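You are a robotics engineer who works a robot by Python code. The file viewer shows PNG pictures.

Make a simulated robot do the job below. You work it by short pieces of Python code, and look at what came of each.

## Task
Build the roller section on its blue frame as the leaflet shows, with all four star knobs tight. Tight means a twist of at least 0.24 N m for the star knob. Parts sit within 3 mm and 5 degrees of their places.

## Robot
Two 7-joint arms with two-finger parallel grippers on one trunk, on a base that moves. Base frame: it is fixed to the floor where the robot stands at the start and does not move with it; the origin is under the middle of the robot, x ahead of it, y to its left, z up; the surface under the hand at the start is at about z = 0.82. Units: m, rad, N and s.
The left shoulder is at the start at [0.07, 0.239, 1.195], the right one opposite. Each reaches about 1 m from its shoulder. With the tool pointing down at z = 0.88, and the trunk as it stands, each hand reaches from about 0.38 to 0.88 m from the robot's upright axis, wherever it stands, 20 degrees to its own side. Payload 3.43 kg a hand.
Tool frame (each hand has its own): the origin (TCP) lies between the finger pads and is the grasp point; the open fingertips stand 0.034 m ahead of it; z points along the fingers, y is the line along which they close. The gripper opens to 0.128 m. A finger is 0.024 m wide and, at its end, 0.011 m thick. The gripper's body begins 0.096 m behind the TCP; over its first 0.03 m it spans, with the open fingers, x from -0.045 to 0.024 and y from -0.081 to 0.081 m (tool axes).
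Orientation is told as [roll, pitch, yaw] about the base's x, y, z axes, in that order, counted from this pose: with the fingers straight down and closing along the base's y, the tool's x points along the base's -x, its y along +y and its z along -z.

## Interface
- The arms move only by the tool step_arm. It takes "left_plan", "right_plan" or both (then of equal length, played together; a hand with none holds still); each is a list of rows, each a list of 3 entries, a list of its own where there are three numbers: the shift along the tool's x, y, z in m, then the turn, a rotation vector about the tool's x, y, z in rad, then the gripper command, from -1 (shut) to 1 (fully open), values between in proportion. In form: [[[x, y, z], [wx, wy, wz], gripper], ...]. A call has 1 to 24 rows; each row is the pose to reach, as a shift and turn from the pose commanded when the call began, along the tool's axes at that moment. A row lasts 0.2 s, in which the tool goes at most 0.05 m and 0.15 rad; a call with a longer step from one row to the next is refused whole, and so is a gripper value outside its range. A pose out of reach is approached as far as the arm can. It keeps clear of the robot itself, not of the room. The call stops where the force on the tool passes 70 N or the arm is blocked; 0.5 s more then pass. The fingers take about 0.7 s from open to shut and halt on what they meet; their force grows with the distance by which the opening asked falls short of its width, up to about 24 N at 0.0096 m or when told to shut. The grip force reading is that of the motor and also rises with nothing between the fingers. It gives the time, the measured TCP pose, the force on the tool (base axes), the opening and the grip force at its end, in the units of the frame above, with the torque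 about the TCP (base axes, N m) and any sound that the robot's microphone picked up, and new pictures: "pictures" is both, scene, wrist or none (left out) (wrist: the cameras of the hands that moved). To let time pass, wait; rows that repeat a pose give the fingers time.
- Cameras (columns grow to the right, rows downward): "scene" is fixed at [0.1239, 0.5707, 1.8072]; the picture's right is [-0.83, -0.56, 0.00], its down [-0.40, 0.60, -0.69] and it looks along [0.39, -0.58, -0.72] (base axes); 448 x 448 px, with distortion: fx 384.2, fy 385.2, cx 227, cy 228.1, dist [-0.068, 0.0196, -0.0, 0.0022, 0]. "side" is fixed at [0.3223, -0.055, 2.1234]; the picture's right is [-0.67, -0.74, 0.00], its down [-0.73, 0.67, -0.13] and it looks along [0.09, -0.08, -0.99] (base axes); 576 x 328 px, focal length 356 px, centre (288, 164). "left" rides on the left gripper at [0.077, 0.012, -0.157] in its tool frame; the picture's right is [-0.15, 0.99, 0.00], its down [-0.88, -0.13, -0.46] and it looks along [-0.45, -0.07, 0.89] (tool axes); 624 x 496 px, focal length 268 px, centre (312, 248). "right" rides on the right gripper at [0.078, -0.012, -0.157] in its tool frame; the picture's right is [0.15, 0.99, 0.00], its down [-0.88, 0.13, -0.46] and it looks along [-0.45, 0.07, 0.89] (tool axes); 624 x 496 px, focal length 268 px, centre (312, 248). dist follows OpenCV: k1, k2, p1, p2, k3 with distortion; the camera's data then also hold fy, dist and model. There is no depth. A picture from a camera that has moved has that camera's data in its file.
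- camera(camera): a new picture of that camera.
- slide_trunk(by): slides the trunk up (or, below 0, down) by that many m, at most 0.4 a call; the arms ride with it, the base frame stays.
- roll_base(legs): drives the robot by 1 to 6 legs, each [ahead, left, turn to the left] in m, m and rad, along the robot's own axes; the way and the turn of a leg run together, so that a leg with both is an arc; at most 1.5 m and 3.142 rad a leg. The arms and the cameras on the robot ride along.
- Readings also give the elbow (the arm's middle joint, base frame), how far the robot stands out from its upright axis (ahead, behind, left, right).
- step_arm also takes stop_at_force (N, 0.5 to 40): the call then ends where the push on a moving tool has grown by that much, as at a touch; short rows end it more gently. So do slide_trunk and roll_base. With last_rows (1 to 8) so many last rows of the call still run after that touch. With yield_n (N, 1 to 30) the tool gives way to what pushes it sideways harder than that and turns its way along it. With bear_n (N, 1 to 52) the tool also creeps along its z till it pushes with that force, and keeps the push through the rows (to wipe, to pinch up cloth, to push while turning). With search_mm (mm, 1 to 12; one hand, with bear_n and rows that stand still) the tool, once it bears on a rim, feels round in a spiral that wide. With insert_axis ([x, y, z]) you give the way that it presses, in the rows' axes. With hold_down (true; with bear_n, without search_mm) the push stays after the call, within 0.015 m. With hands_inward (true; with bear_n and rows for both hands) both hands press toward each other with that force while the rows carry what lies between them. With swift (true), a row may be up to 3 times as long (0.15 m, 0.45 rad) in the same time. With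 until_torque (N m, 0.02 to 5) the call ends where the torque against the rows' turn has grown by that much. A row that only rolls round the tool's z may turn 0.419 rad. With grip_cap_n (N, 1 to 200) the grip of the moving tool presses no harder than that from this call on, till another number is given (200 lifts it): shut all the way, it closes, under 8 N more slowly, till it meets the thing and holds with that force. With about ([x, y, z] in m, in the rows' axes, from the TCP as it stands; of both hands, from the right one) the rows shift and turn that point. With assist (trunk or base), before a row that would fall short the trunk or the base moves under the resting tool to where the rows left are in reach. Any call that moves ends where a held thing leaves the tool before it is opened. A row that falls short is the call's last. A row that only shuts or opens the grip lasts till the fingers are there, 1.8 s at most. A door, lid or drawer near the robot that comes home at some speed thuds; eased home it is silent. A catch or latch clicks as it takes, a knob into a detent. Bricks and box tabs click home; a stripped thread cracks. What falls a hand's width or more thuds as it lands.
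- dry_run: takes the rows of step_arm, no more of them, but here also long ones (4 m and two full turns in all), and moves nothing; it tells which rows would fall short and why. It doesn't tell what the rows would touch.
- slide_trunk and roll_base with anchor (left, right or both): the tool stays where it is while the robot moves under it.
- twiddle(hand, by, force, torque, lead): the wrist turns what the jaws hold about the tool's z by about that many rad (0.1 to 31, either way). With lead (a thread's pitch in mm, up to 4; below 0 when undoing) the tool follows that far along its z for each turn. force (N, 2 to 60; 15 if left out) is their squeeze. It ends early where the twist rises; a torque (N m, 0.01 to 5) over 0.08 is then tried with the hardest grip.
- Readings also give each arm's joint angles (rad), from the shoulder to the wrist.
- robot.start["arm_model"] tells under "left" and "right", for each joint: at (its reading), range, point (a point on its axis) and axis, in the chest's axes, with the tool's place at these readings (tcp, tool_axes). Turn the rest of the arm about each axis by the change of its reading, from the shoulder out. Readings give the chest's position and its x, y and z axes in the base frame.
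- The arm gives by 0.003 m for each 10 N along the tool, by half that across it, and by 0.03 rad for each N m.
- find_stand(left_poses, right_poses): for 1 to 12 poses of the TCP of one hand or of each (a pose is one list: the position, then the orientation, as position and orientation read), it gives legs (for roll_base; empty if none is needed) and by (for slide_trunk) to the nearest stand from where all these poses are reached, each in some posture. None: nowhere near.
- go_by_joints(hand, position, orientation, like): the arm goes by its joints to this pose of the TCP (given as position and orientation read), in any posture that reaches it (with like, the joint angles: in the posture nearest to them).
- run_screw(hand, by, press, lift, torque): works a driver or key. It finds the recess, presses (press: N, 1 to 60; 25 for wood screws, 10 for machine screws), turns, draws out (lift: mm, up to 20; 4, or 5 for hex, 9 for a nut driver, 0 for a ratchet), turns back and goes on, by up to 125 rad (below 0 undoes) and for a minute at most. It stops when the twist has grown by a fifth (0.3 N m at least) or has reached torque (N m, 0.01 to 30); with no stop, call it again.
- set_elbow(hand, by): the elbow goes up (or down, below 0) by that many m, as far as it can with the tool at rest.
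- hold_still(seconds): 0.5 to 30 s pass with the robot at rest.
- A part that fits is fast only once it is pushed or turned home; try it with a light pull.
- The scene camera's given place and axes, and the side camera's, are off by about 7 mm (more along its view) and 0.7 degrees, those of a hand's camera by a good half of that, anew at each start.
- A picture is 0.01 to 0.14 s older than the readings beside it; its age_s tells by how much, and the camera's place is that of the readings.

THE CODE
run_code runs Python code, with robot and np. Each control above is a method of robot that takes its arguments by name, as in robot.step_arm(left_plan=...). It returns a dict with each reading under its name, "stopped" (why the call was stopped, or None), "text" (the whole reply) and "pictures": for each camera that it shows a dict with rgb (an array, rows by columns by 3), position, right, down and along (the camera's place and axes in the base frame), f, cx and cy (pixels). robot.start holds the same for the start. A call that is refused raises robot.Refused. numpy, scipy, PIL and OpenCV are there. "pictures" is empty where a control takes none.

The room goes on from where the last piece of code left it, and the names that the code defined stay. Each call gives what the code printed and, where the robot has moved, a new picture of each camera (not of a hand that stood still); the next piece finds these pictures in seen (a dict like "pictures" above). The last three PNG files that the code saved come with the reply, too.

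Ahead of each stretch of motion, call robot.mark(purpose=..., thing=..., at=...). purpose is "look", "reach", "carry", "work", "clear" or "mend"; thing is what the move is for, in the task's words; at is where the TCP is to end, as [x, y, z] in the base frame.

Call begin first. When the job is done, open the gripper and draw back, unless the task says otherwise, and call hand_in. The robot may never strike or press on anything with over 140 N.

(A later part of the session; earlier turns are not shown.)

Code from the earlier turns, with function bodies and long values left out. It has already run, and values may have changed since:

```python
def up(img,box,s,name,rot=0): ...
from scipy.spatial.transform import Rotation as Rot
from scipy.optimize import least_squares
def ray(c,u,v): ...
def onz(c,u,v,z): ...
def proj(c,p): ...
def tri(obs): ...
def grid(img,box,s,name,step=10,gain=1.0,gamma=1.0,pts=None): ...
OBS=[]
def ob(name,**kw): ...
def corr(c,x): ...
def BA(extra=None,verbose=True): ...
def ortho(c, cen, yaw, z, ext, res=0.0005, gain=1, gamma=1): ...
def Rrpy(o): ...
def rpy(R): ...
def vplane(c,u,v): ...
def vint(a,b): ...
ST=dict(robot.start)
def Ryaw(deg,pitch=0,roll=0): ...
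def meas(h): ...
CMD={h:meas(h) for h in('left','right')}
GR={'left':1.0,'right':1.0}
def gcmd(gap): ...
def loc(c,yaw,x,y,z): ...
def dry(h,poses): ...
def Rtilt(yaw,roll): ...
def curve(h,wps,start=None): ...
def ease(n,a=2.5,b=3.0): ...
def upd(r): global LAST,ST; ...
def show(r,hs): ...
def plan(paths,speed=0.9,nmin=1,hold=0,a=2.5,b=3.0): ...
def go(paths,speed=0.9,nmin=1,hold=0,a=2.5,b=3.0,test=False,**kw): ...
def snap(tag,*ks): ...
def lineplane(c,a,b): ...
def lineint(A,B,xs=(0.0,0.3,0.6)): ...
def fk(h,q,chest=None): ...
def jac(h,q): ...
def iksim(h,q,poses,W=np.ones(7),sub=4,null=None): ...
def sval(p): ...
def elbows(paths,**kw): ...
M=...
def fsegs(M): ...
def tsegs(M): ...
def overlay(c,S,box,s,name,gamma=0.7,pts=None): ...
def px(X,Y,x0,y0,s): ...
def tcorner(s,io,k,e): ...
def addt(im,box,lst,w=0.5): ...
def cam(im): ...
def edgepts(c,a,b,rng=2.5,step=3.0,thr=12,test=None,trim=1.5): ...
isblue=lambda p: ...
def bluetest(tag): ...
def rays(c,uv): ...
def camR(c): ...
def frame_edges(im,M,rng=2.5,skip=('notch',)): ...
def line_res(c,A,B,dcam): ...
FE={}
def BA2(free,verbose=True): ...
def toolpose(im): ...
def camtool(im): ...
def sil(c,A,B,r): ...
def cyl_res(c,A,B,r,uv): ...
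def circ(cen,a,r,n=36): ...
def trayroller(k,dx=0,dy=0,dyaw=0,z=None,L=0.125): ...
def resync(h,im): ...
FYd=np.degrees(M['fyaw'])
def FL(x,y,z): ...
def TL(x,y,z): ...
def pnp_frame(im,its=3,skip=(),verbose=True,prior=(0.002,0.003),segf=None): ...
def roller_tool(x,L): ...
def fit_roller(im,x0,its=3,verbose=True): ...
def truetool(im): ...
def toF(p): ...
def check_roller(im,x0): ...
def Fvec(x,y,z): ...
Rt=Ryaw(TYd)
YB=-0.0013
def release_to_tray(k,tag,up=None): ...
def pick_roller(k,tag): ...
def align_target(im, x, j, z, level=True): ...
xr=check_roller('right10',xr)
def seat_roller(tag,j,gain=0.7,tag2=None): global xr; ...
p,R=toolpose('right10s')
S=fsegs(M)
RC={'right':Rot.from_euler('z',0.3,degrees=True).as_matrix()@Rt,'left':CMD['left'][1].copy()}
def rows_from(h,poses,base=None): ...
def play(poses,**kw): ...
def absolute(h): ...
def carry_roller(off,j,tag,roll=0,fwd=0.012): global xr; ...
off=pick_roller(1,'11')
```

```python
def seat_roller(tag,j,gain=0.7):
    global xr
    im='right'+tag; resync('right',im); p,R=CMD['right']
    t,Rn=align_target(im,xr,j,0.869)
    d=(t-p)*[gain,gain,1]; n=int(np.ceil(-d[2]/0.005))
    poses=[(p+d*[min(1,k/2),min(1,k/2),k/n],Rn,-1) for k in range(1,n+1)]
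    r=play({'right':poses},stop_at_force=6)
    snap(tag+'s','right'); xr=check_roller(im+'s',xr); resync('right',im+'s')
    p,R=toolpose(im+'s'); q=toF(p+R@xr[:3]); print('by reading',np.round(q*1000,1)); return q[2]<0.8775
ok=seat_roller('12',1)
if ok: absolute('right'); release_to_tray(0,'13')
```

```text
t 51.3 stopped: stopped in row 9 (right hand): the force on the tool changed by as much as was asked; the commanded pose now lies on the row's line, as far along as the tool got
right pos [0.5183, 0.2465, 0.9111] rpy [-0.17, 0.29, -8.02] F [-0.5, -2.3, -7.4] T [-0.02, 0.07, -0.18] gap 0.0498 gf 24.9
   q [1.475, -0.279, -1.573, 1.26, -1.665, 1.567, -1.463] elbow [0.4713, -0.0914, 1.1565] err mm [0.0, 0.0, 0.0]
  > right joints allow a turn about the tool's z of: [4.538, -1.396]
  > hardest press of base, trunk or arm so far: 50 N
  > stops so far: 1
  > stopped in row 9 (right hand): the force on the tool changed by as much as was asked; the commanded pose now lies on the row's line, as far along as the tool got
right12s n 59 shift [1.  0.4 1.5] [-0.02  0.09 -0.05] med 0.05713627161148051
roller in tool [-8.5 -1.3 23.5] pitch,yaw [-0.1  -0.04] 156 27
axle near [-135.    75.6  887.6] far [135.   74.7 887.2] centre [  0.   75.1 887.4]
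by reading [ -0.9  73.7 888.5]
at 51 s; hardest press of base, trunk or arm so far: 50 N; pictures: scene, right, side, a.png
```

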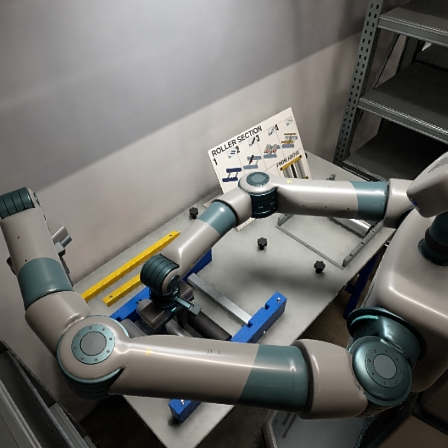

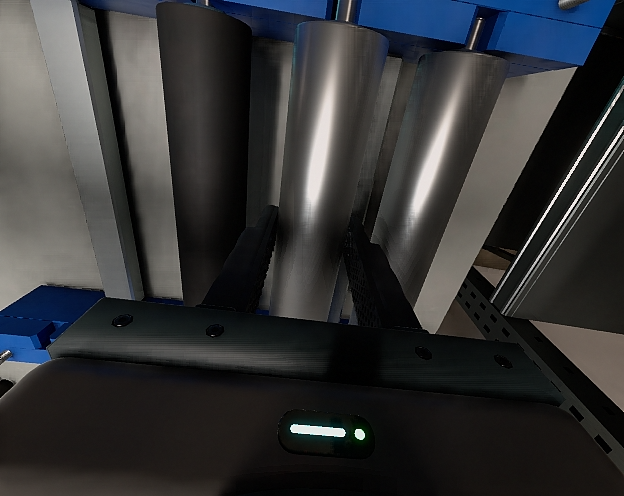

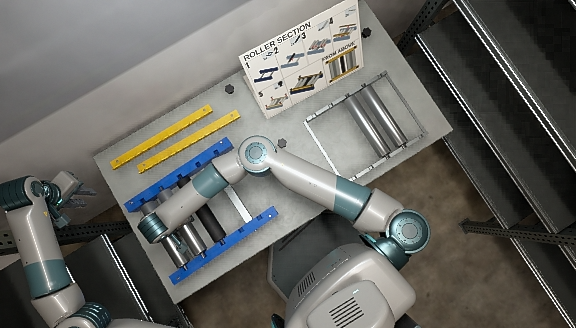

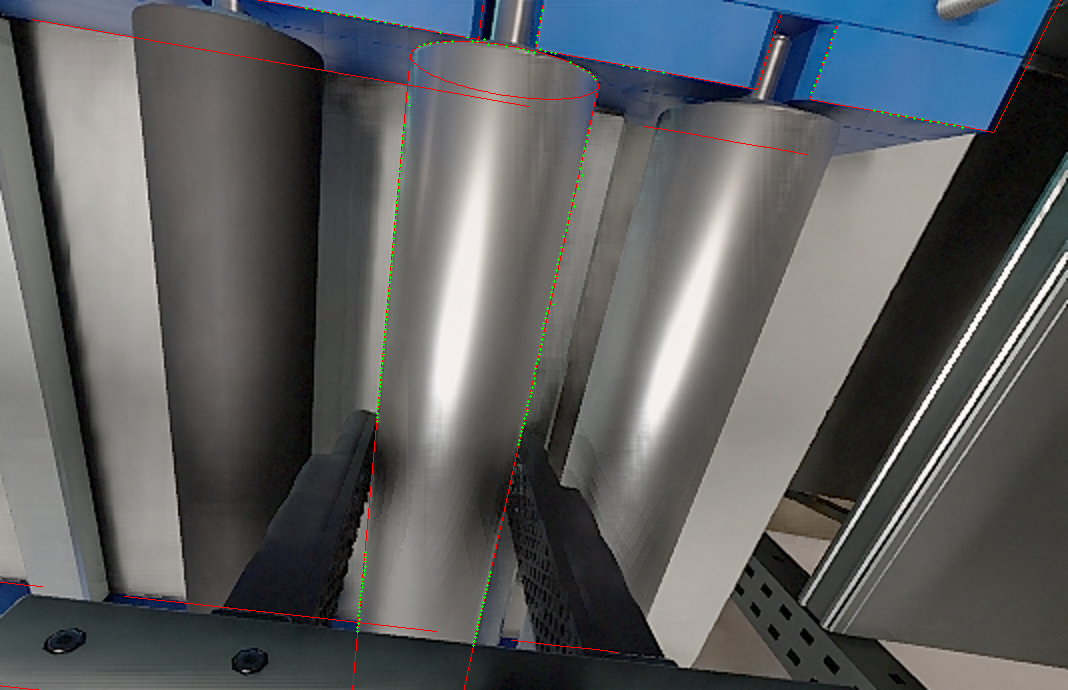

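```python
def finish_seat(tag,dy=0,dyaw=0,f=8):
    global xr
    p,R=CMD['right']; q=toF(p+R@xr[:3]); dz=0.870-q[2]; n=int(np.ceil(-dz/0.005))
    Rn=Rot.from_euler('z',dyaw,degrees=True).as_matrix()@R
    r=play({'right':[(p+Fvec(0,dy,dz*k/n),Rn,-1) for k in range(1,n+1)]},stop_at_force=f)
    im='right'+tag; snap(tag,'right'); resync('right',im); xr,_=fit_roller(im,xr)
    p,R=toolpose(im); q=toF(p+R@xr[:3]); print('by reading',np.round(q*1000,1)); return q[2]<0.8775
ok=finish_seat('12t',-0.0007,-0.05)
if ok: absolute('right'); release_to_tray(0,'13')
```

```text
t 53.0 stopped: stopped in row 4 (right hand): the force on the tool changed by as much as was asked; the commanded pose now lies on the row's line, as far along as the tool got
right pos [0.5177, 0.2451, 0.8966] rpy [-0.29, -0.11, -7.91] F [-1.5, -0.6, -5.1] T [-0.03, -0.02, 0.03] gap 0.0498 gf 23.5
   q [1.457, -0.281, -1.593, 1.26, -1.682, 1.55, -1.463] elbow [0.472, -0.092, 1.1504] err mm [0.0, 0.0, 0.0]
  > right joints allow a turn about the tool's z of: [4.538, -1.396]
  > hardest press of base, trunk or arm so far: 50 N
  > stops so far: 1
  > stopped in row 4 (right hand): the force on the tool changed by as much as was asked; the commanded pose now lies on the row's line, as far along as the tool got
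roller in tool [-8.6 -1.3 23.3] pitch,yaw [-0.32  0.02] 154 30
by reading [-3.000e-01  7.360e+01  8.751e+02]
t 53.6 stopped: None
right pos [0.5174, 0.2451, 0.8967] rpy [0.0, 0.23, -7.96] F [0.8, 0.6, -0.3] T [-0.02, -0.03, -0.01] gap 0.0618 gf 0.0
   q [1.456, -0.278, -1.59, 1.264, -1.681, 1.546, -1.466] elbow [0.4714, -0.0925, 1.1498] err mm [-1.0, -0.5, -1.6]
  > right joints allow a turn about the tool's z of: [4.538, -1.396]
  > hardest press of base, trunk or arm so far: 50 N
  > stops so far: 1
21 rows every row is in reach
t 58.9 stopped: None
right pos [0.3397, -0.4671, 0.9165] rpy [-0.06, 0.29, -10.6] F [-0.5, -0.6, -0.3] T [0.0, -0.01, -0.05] gap 0.0618 gf 0.2
   q [1.288, 1.646, -1.445, 2.388, -1.67, 1.45, -2.211] elbow [0.0731, -0.6698, 1.2003] err mm [1.2, -0.5, -1.5]
  > right joints allow a turn about the tool's z of: [5.061, -0.698]
  > hardest press of base, trunk or arm so far: 50 N
  > stops so far: 1
off mm [-0.7  0.3 -0.9] [ -0.09   0.25 -10.43]
at 59 s; hardest press of base, trunk or arm so far: 50 N; pictures: scene, right, side, a.png
```

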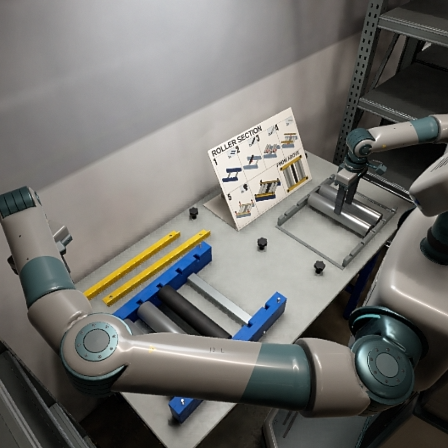

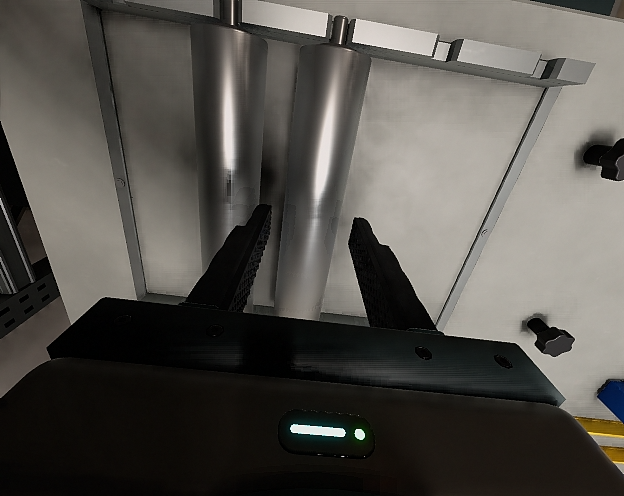

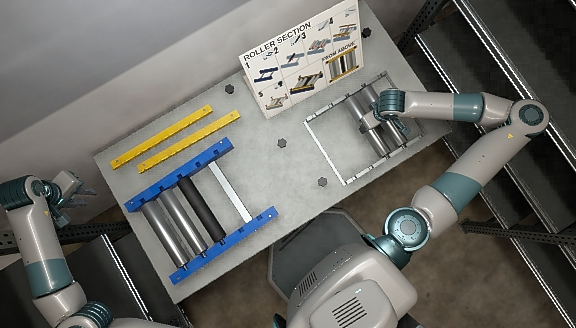

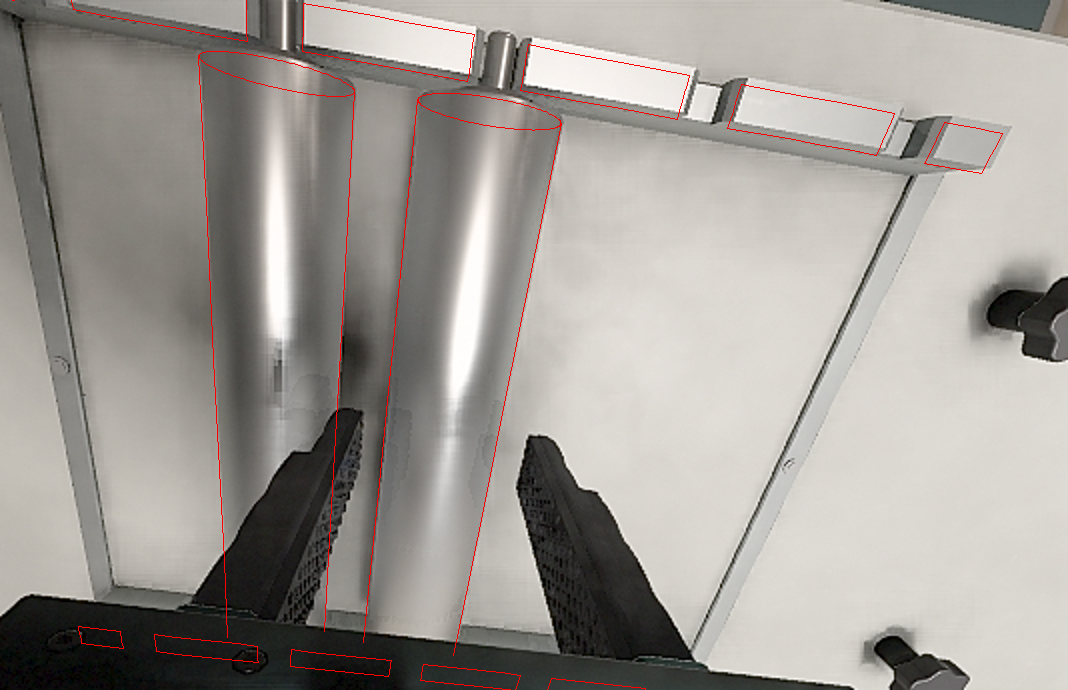

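```python
off=pick_roller(0,'13')
if off is not False and 0.046<ST['right_finger_gap']<0.052: carry_roller(off,-1,'14',fwd=0.006)
```

```text
4 rows every row is in reach
t 60.2 stopped: None
right pos [0.3381, -0.4668, 0.8661] rpy [0.23, -0.06, -10.54] F [0.3, -0.2, 0.1] T [-0.04, 0.02, 0.01] gap 0.0618 gf 0.0
   q [1.192, 1.621, -1.522, 2.361, -1.796, 1.321, -2.194] elbow [0.0775, -0.668, 1.1928] err mm [-0.4, -0.2, -0.9]
  > right joints allow a turn about the tool's z of: [5.061, -0.698]
  > hardest press of base, trunk or arm so far: 50 N
  > stops so far: 1
t 61.2 stopped: None
right pos [0.3386, -0.467, 0.8664] rpy [0.63, -0.11, -10.54] F [1.2, 1.3, 0.3] T [0.01, -0.05, -0.01] gap 0.0497 gf 24.0
   q [1.192, 1.623, -1.522, 2.36, -1.792, 1.319, -2.197] elbow [0.079, -0.671, 1.1924] err mm [0.1, -0.4, -0.6]
  > right joints allow a turn about the tool's z of: [5.061, -0.698]
  > hardest press of base, trunk or arm so far: 50 N
  > stops so far: 1
roller in tool [-8.2 -2.2 21.7]
q4 max 2.4156618066655797
19 rows every row is in reach
t 66.0 stopped: None
right pos [0.4996, 0.0977, 0.9442] rpy [-0.06, 0.46, -7.85] F [-0.7, 0.3, -6.2] T [-0.02, -0.01, -0.03] gap 0.0497 gf 23.7
   q [1.504, 0.079, -1.515, 1.765, -1.625, 1.632, -1.325] elbow [0.5019, -0.2416, 1.1657] err mm [0.6, -0.4, 0.5]
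  > right joints allow a turn about the tool's z of: [4.363, -1.571]
  > hardest press of base, trunk or arm so far: 50 N
  > stops so far: 1
right14 n 91 shift [ 0.5 -0.3  1.9] [-0.04  0.01  0.07] med 0.04728461722114903
roller in tool [-8.8 -1.3 21. ] pitch,yaw [-0.3   0.01] 155 34
axle near [-134.2  -74.8  922.9] far [135.8 -74.9 922.9] centre [ 8.000e-01 -7.480e+01  9.229e+02]
by reading [ 2.000e-01 -7.540e+01  9.247e+02]
at 66 s; hardest press of base, trunk or arm so far: 50 N; pictures: scene, right, side, a.png
```

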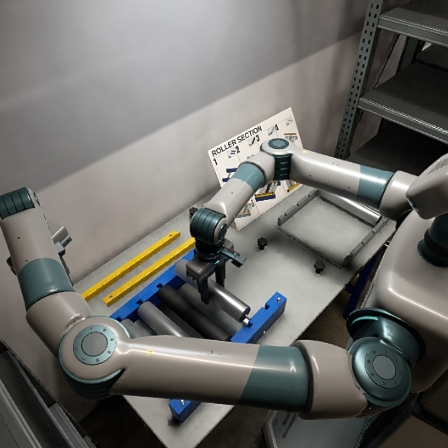

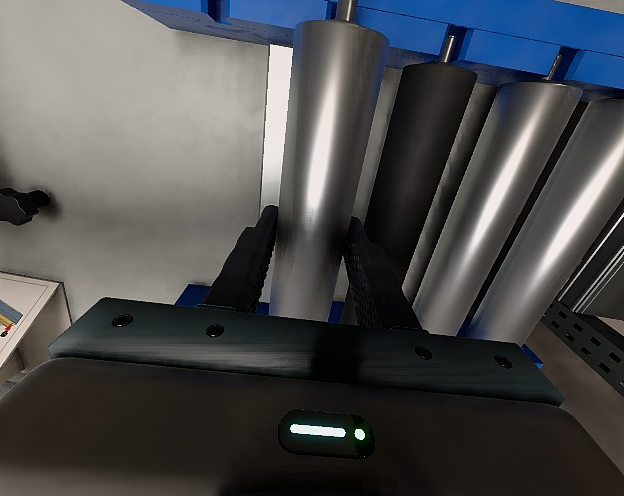

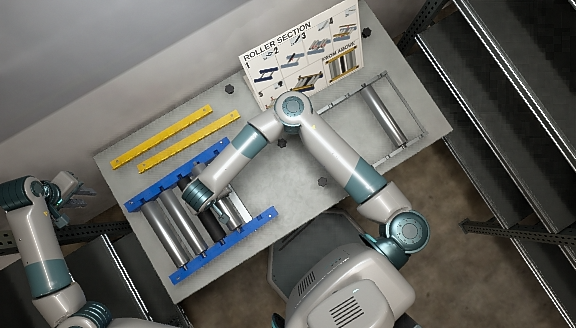

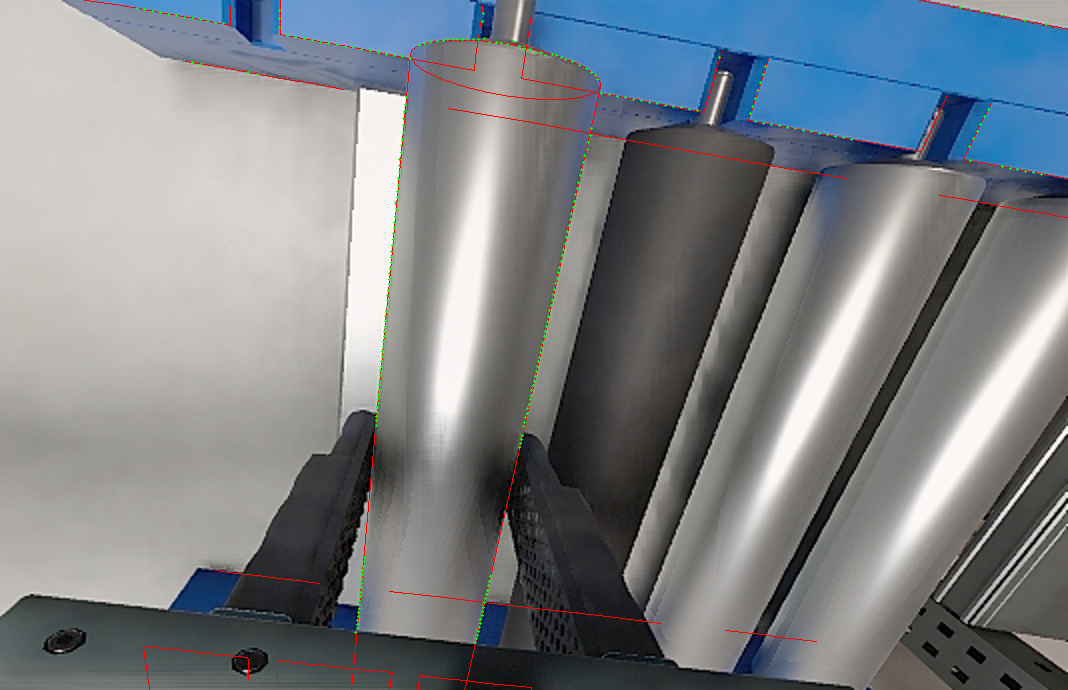

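```python
def seat_roller(tag,j,gain=0.7,dy=-0.0004):
    global xr
    im='right'+tag; resync('right',im); p,R=CMD['right']
    t,Rn=align_target(im,xr,j,0.8695); t=t+Fvec(0,dy,0)
    d=(t-p)*[gain,gain,1]; n=int(np.ceil(-d[2]/0.005))
    poses=[(p+d*[min(1,k/2),min(1,k/2),k/n],Rn,-1) for k in range(1,n+1)]
    r=play({'right':poses},stop_at_force=8)
    snap(tag+'s','right'); xr=check_roller(im+'s',xr); resync('right',im+'s')
    p,R=toolpose(im+'s'); q=toF(p+R@xr[:3]); print('by reading',np.round(q*1000,1)); return q[2]<0.8775
ok=seat_roller('14',-1)
if ok: absolute('right'); release_to_tray(-1,'15')
```

```text
t 69.1 stopped: stopped in row 11 (right hand): the force on the tool changed by as much as was asked; the commanded pose now lies on the row's line, as far along as the tool got
right pos [0.4981, 0.0968, 0.8957] rpy [-0.06, 0.17, -7.96] F [0.9, 0.1, -5.5] T [-0.03, -0.14, -0.03] gap 0.0497 gf 23.7
   q [1.44, 0.08, -1.573, 1.759, -1.703, 1.581, -1.33] elbow [0.4963, -0.2431, 1.1367] err mm [0.0, 0.0, 0.0]
  > right joints allow a turn about the tool's z of: [4.363, -1.571]
  > hardest press of base, trunk or arm so far: 50 N
  > stops so far: 1
  > stopped in row 11 (right hand): the force on the tool changed by as much as was asked; the commanded pose now lies on the row's line, as far along as the tool got
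right14s n 53 shift [0.4 0.4 1.9] [-0.03  0.04 -0.06] med 0.05645965168516054
roller in tool [-8.7 -1.3 21.5] pitch,yaw [-0.24  0.  ] 156 33
axle near [-135.   -75.7  872.9] far [135.  -75.9 873.1] centre [  0.  -75.8 873. ]
by reading [ -1.2 -76.5 874.4]
t 69.7 stopped: None
right pos [0.498, 0.0972, 0.8959] rpy [-0.11, 0.17, -7.79] F [1.2, -0.4, 0.1] T [0.0, -0.03, -0.01] gap 0.0615 gf 0.0
   q [1.44, 0.08, -1.573, 1.756, -1.702, 1.583, -1.333] elbow [0.4963, -0.2431, 1.1367] err mm [0.9, 0.3, -0.1]
  > right joints allow a turn about the tool's z of: [4.363, -1.571]
  > hardest press of base, trunk or arm so far: 50 N
  > stops so far: 1
20 rows every row is in reach
t 74.7 stopped: None
right pos [0.329, -0.5388, 0.9182] rpy [-0.11, 0.46, -10.37] F [0.7, -0.1, 0.1] T [0.0, 0.0, -0.01] gap 0.0615 gf 0.1
   q [1.29, 1.775, -1.431, 2.262, -1.614, 1.433, -2.47] elbow [0.0179, -0.6645, 1.2026] err mm [3.5, -1.2, 0.2]
  > right joints allow a turn about the tool's z of: [5.411, -0.524]
  > hardest press of base, trunk or arm so far: 50 N
  > stops so far: 1
off mm [ 2.3 -1.2 -1.1] [ -0.09   0.3  -10.37]
at 75 s; hardest press of base, trunk or arm so far: 50 N; pictures: scene, right, side, a.png
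```

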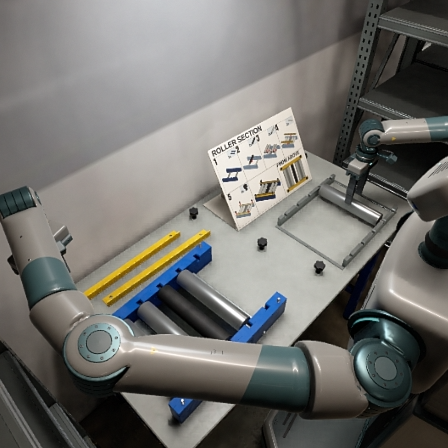

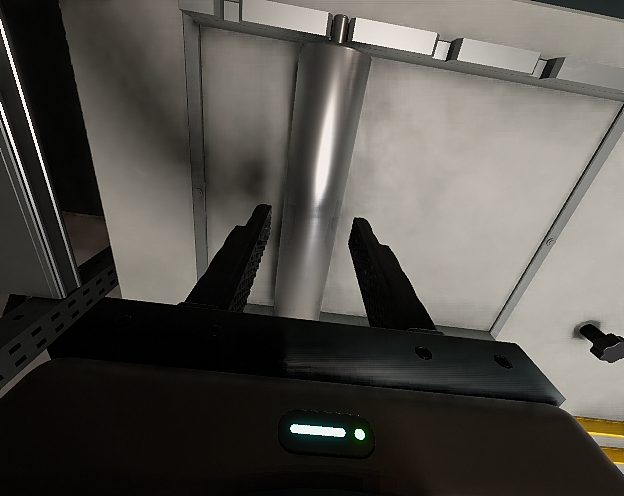

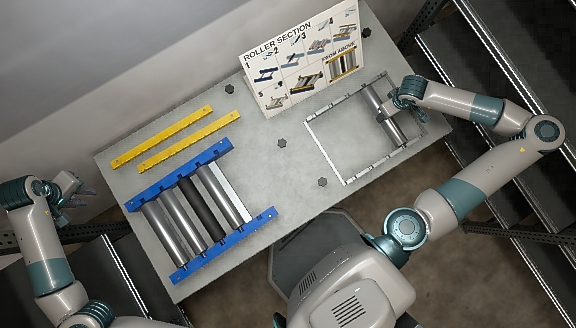

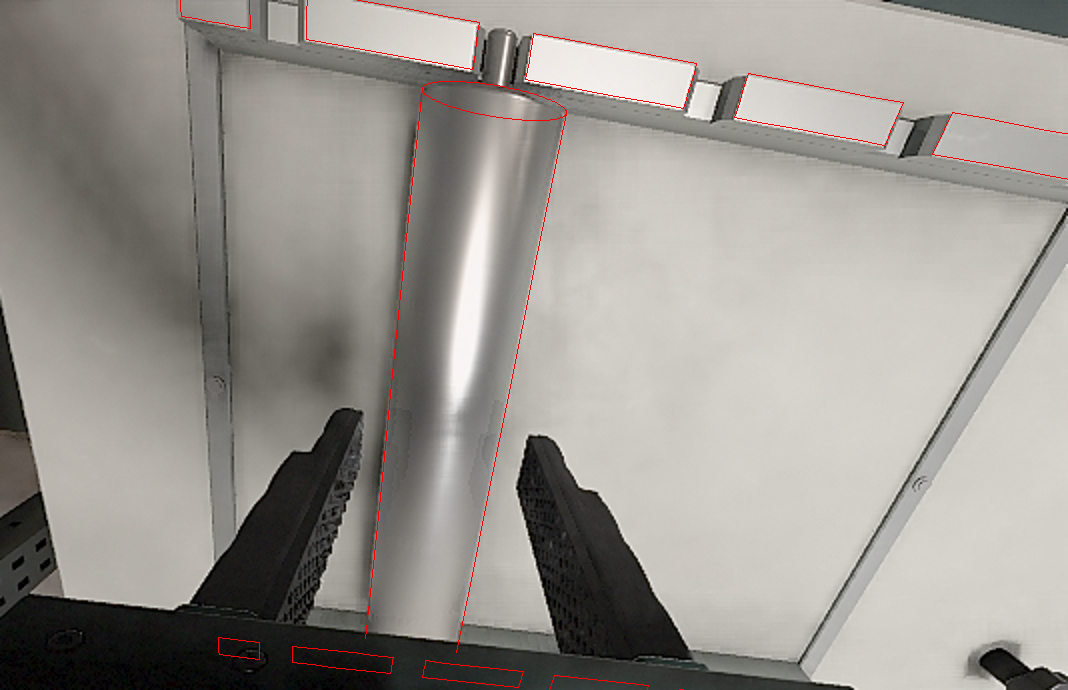

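```python
off=pick_roller(-1,'15')
if off is not False and 0.046<ST['right_finger_gap']<0.052: carry_roller(off,-2,'16',fwd=0.004)
```

```text
4 rows every row is in reach
t 75.9 stopped: None
right pos [0.3264, -0.5369, 0.8667] rpy [0.23, 0.11, -10.31] F [0.1, 0.1, 0.2] T [0.0, 0.0, 0.0] gap 0.0615 gf 0.1
   q [1.211, 1.758, -1.524, 2.246, -1.71, 1.286, -2.454] elbow [0.0258, -0.6685, 1.1997] err mm [0.9, 0.7, -0.3]
  > right joints allow a turn about the tool's z of: [5.411, -0.524]
  > hardest press of base, trunk or arm so far: 50 N
  > stops so far: 1
t 76.9 stopped: None
right pos [0.3265, -0.5369, 0.8665] rpy [0.17, -0.11, -10.37] F [-1.1, -0.6, 0.7] T [0.03, -0.11, 0.0] gap 0.0499 gf 23.9
   q [1.21, 1.756, -1.524, 2.248, -1.716, 1.286, -2.45] elbow [0.0258, -0.6685, 1.1997] err mm [1.0, 0.7, -0.5]
  > right joints allow a turn about the tool's z of: [5.411, -0.524]
  > hardest press of base, trunk or arm so far: 50 N
  > stops so far: 1
roller in tool [-9.9 -2.2 21.9]
q4 max 2.3921225635374253
19 rows every row is in reach
t 81.7 stopped: None
right pos [0.4884, 0.0252, 0.9432] rpy [0.06, 0.29, -7.91] F [-0.6, 0.6, -5.7] T [0.02, 0.04, 0.01] gap 0.0499 gf 23.7
   q [1.496, 0.248, -1.494, 1.946, -1.616, 1.649, -1.312] elbow [0.4908, -0.3126, 1.1532] err mm [1.4, 1.1, -0.7]
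  > right joints allow a turn about the tool's z of: [4.363, -1.571]
  > hardest press of base, trunk or arm so far: 50 N
  > stops so far: 1
right16 n 97 shift [ 1.1  0.4 -0.8] [0.01 0.02 0.01] med 0.07183634275648657
roller in tool [-10.5  -1.4  21.1] pitch,yaw [-0.22  0.13] 155 31
axle near [-133.  -148.2  922.6] far [ 137.  -149.1  922.2] centre [   2.  -148.6  922.4]
by reading [   2.2 -149.8  921.6]
at 82 s; hardest press of base, trunk or arm so far: 50 N; pictures: scene, right, side, a.png
```

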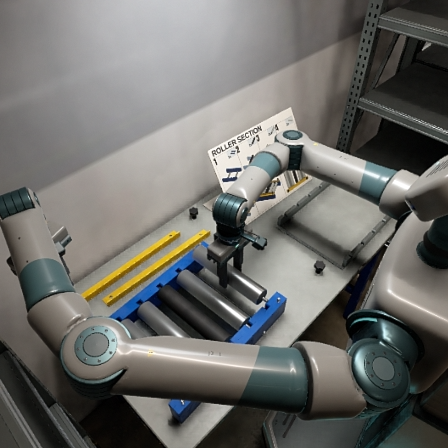

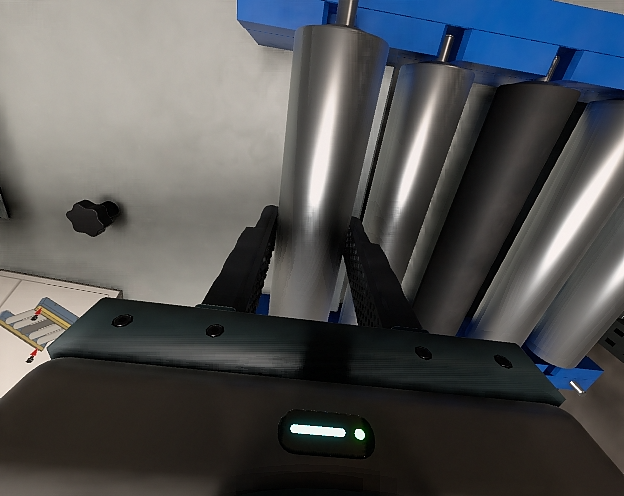

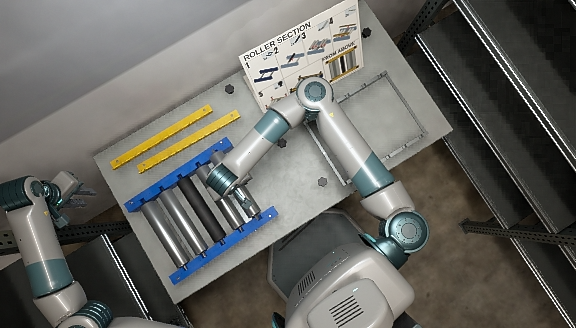

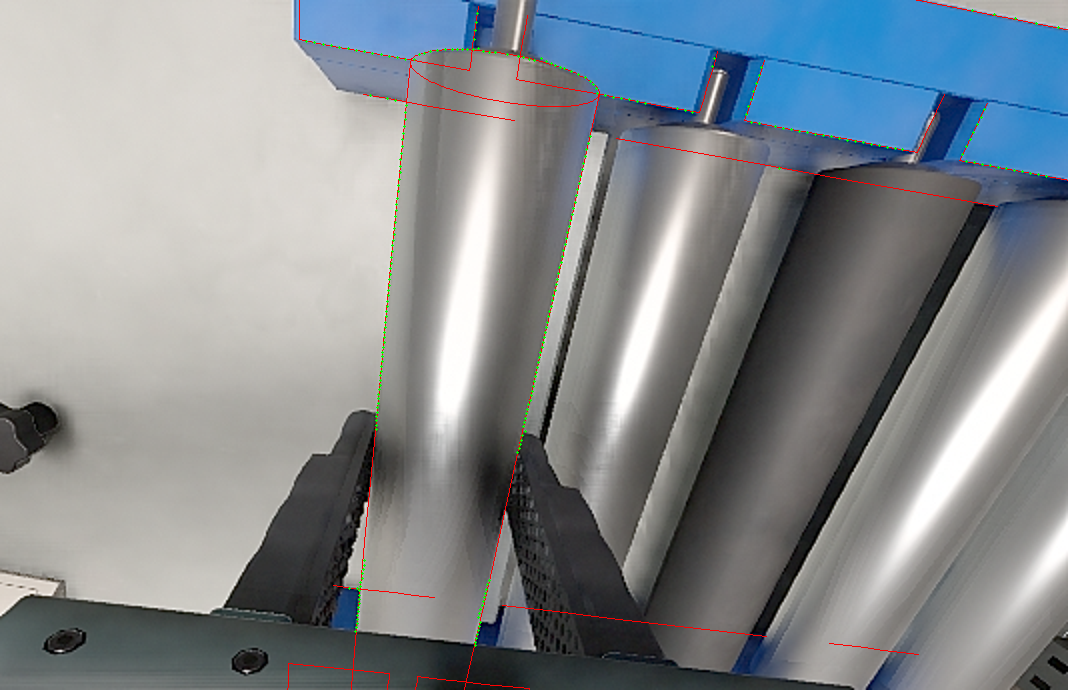

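```python
ok=seat_roller('16',-2,gain=0.8)
grid(cam('left2')['rgb'],(0,170,120,240),9,'b.png',gamma=1.5)
grid(cam('left2')['rgb'],(190,110,320,255),7,'c.png',gamma=1.5)
```

```text
t 84.8 stopped: stopped in row 11 (right hand): the force on the tool changed by as much as was asked; the commanded pose now lies on the row's line, as far along as the tool got
right pos [0.4847, 0.0222, 0.8963] rpy [0.11, 0.23, -7.91] F [0.0, 0.2, -5.1] T [-0.05, -0.08, 0.0] gap 0.0499 gf 24.2
   q [1.429, 0.255, -1.548, 1.951, -1.705, 1.607, -1.314] elbow [0.4873, -0.3178, 1.1257] err mm [0.0, 0.0, 0.0]
  > right joints allow a turn about the tool's z of: [4.363, -1.571]
  > hardest press of base, trunk or arm so far: 50 N
  > stops so far: 1
  > stopped in row 11 (right hand): the force on the tool changed by as much as was asked; the commanded pose now lies on the row's line, as far along as the tool got
right16s n 82 shift [0.6 0.6 0.4] [-0.08  0.08  0.01] med 0.058970348771214806
roller in tool [-10.   -1.2  23.7] pitch,yaw [ 1.59 -0.03] 157 32
axle near [-136.4 -150.9  875.2] far [ 133.5 -150.9  867. ] centre [  -1.4 -150.9  871.1]
by reading [  -2.2 -151.8  871.1]
at 85 s; hardest press of base, trunk or arm so far: 50 N; pictures: scene, right, side, a.png, b.png, c.png
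```

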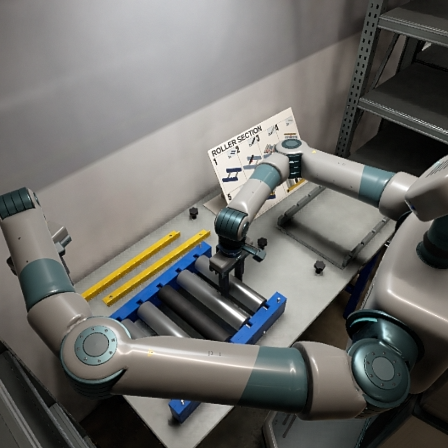

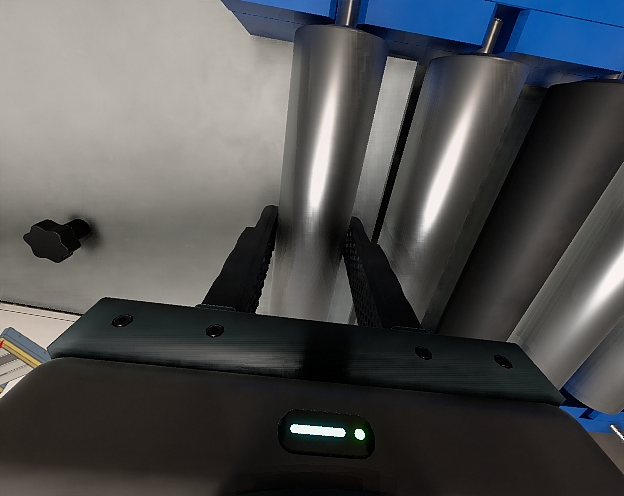

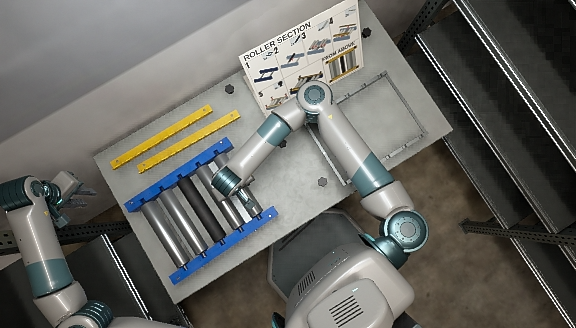

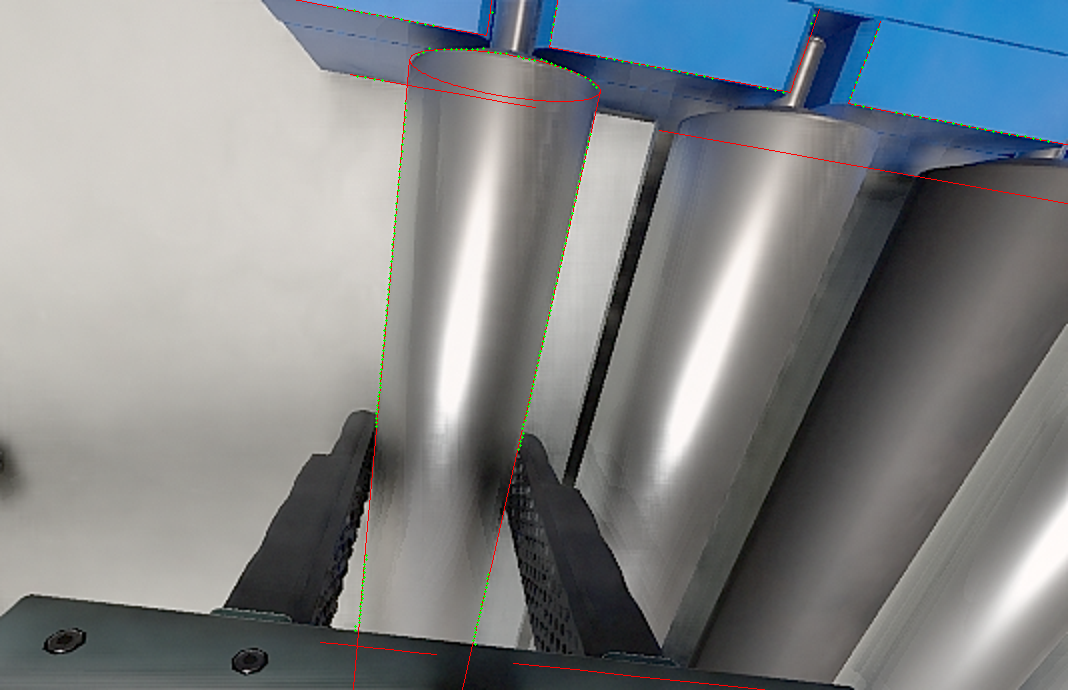

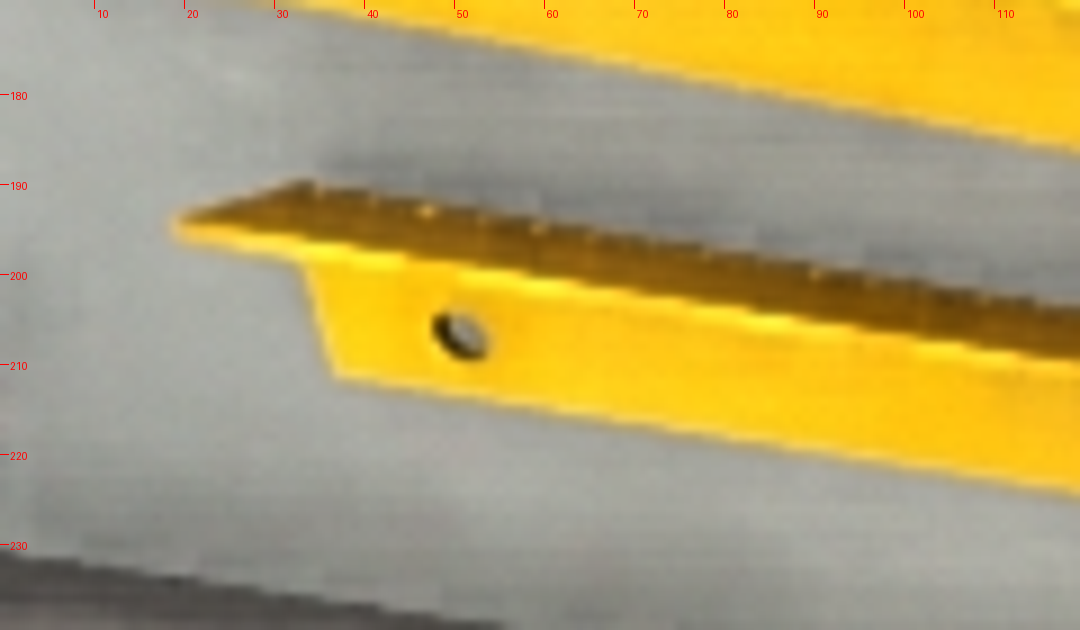

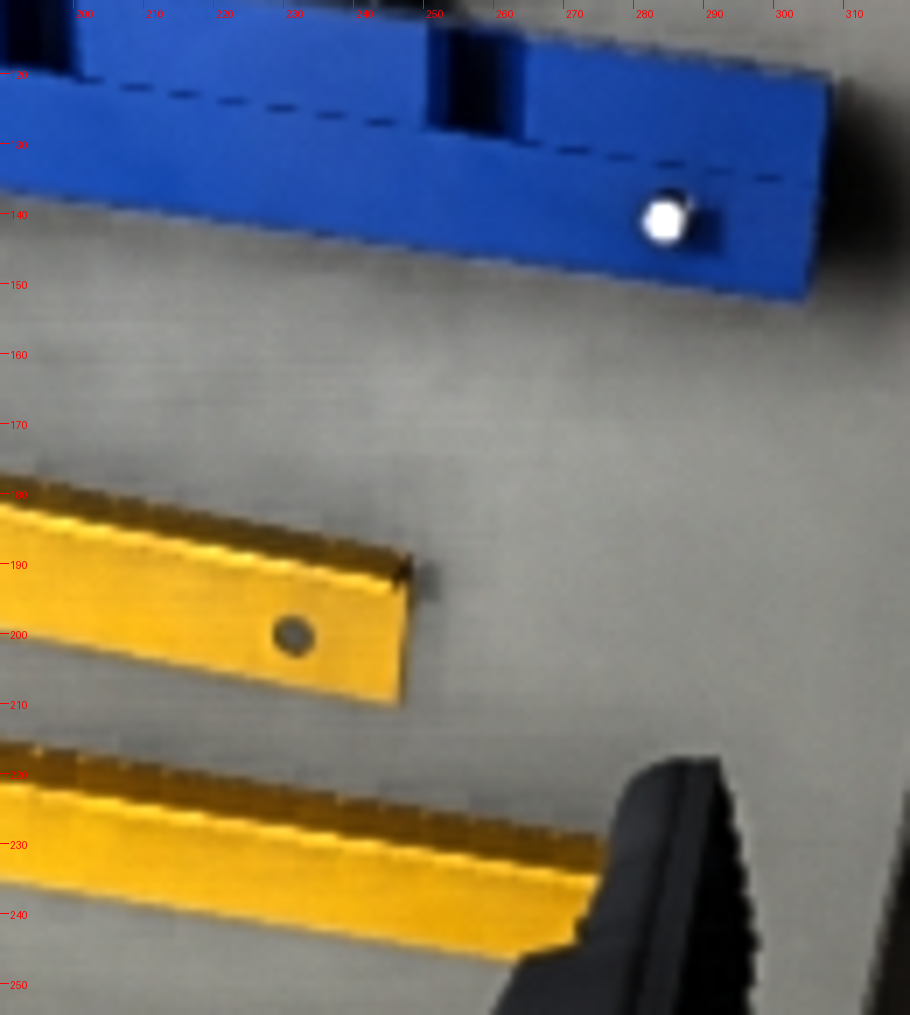

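```python
BM=dict(w=0.018,L=0.21,H=0.025,t=0.003,z0=0.817,hx=0.006,hy=0.185,x1=0.747,y1=0.052,a1=np.radians(-11.6),x2=0.827,y2=0.116,a2=np.radians(-10.3))
def BL(m,i,x,y,z): return loc((m['x%d'%i],m['y%d'%i]),m['a%d'%i],x,y,m['z0']+z)
def bpt(m,i,kind,e):
    return {'lt':lambda:BL(m,i,-m['w'],e*m['L'],m['H']),'lb':lambda:BL(m,i,-m['w'],e*m['L'],0),'ft':lambda:BL(m,i,m['w'],e*m['L'],m['t']),'h':lambda:BL(m,i,m['hx'],e*m['hy'],m['t']*0.7)}[kind]()
BO=[('left2',2,'lt',-1,px(172,219,0,170,9)),('left2',2,'lb',-1,px(300,181,0,170,9)),('left2',2,'ft',-1,px(335,378,0,170,9)),('left2',2,'h',-1,px(461,336,0,170,9)),
('left0',1,'lt',-1,px(90,401,160,180,7)),('left0',1,'lb',-1,px(132,367,160,180,7)),('left0',1,'ft',-1,px(141,477,160,180,7)),
('left0',1,'lt',1,px(409,476,320,180,7)),('left0',1,'lb',1,px(396,442,320,180,7)),('left0',1,'ft',1,px(380,549,320,180,7)),
('left0',2,'lt',1,px(626,664,320,180,7)),('left0',2,'lb',1,px(609,626,320,180,7)),('left0',2,'ft',1,px(586,721,320,180,7)),
('left2',1,'ft',1,px(402,706,190,110,7)),('left2',1,'lb',1,px(412,552,190,110,7)),('left2',1,'lt',1,px(391,582,190,110,7)),('left2',1,'h',1,px(293,636,190,110,7)),
('left0',2,'h',1,(392.9,277.6)),('right1',1,'lb',-1,px(101,568,450,220,6)),('right1',1,'lt',-1,px(135,615,450,220,6))]
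for n,i,e in(('b1R',1,-1),('b1L',1,1),('b2R',2,-1)):
    BO+=[(o[1],i,'h',e,(o[2],o[3])) for o in OBS if o[0]==n]
def bsegs(m,i):
    w,L,H,t=m['w'],m['L'],m['H'],m['t'];f=lambda *a:BL(m,i,*a)
    return [(f(w,-L,t),f(w,L,t),'far'),(f(-w,-L,0),f(-w,L,0),'bot'),(f(-w,-L,H),f(-w,L,H),'lip')]+[(f(-w+t,e*L,t),f(w,e*L,t),'end') for e in(-1,1)]+[(f(-w,e*L,0),f(-w,e*L,H),'vend') for e in(-1,1)]
keys=list(BM); CS={im:cam(im) for im in {b[0] for b in BO}|{'left1'}}
isyel=lambda p:p[0]>p[2]+40
BE=[]
for it in range(2):
    def res(x):
        m=dict(zip(keys,x)); r=[(proj(CS[im],bpt(m,i,k,e))-uv)/0.5 for im,i,k,e,uv in BO]
        for im,i,j,D in BE:
            a,b,_=bsegs(m,i)[j]; r.append(line_res(CS[im],np.tile(a,(len(D),1)),np.tile(b,(len(D),1)),D)/1.0)
        r.append([(m['t']-0.003)/0.0005]); return np.concatenate(r)
    s=least_squares(res,[BM[k] for k in keys],loss='soft_l1',x_scale=0.001); BM=dict(zip(keys,s.x))
    print({k:round(float(np.degrees(v) if k[0]=='a' else v),4) for k,v in BM.items()})
    BE=[]
    for im in('left0','left1','left2','right0','right1'):
        for i in(1,2):
            for j,(a,b,tag) in enumerate(bsegs(BM,i)[:5]):
                e=edgepts(CS[im],a,b,rng=1.5,step=6,test=(lambda p,q:isyel(p) and isyel(q)) if tag=='lip' else (lambda p,q:isyel(p)!=isyel(q) and min(p[0],q[0])>70))
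                if len(e): BE.append((im,i,j,rays(CS[im],e)))
overlay(CS['left2'],bsegs(BM,1)+bsegs(BM,2),(0,130,300,255),4,'a.png',gamma=1)
grid(cam('right12')['rgb'],(490,0,570,50),12,'b.png')
grid(cam('right12')['rgb'],(0,270,110,400),8,'c.png')
```

```text
{'w': 0.0179, 'L': 0.2107, 'H': 0.0233, 't': 0.0031, 'z0': 0.8143, 'hx': 0.0059, 'hy': 0.186, 'x1': 0.7483, 'y1': 0.0532, 'a1': -11.5338, 'x2': 0.8287, 'y2': 0.1171, 'a2': -10.3041}
{'w': 0.0179, 'L': 0.2106, 'H': 0.0227, 't': 0.0029, 'z0': 0.8146, 'hx': 0.0062, 'hy': 0.186, 'x1': 0.7479, 'y1': 0.0532, 'a1': -11.5544, 'x2': 0.8282, 'y2': 0.1172, 'a2': -10.2571}
at 85 s; hardest press of base, trunk or arm so far: 50 N; pictures: a.png, b.png, c.png
```

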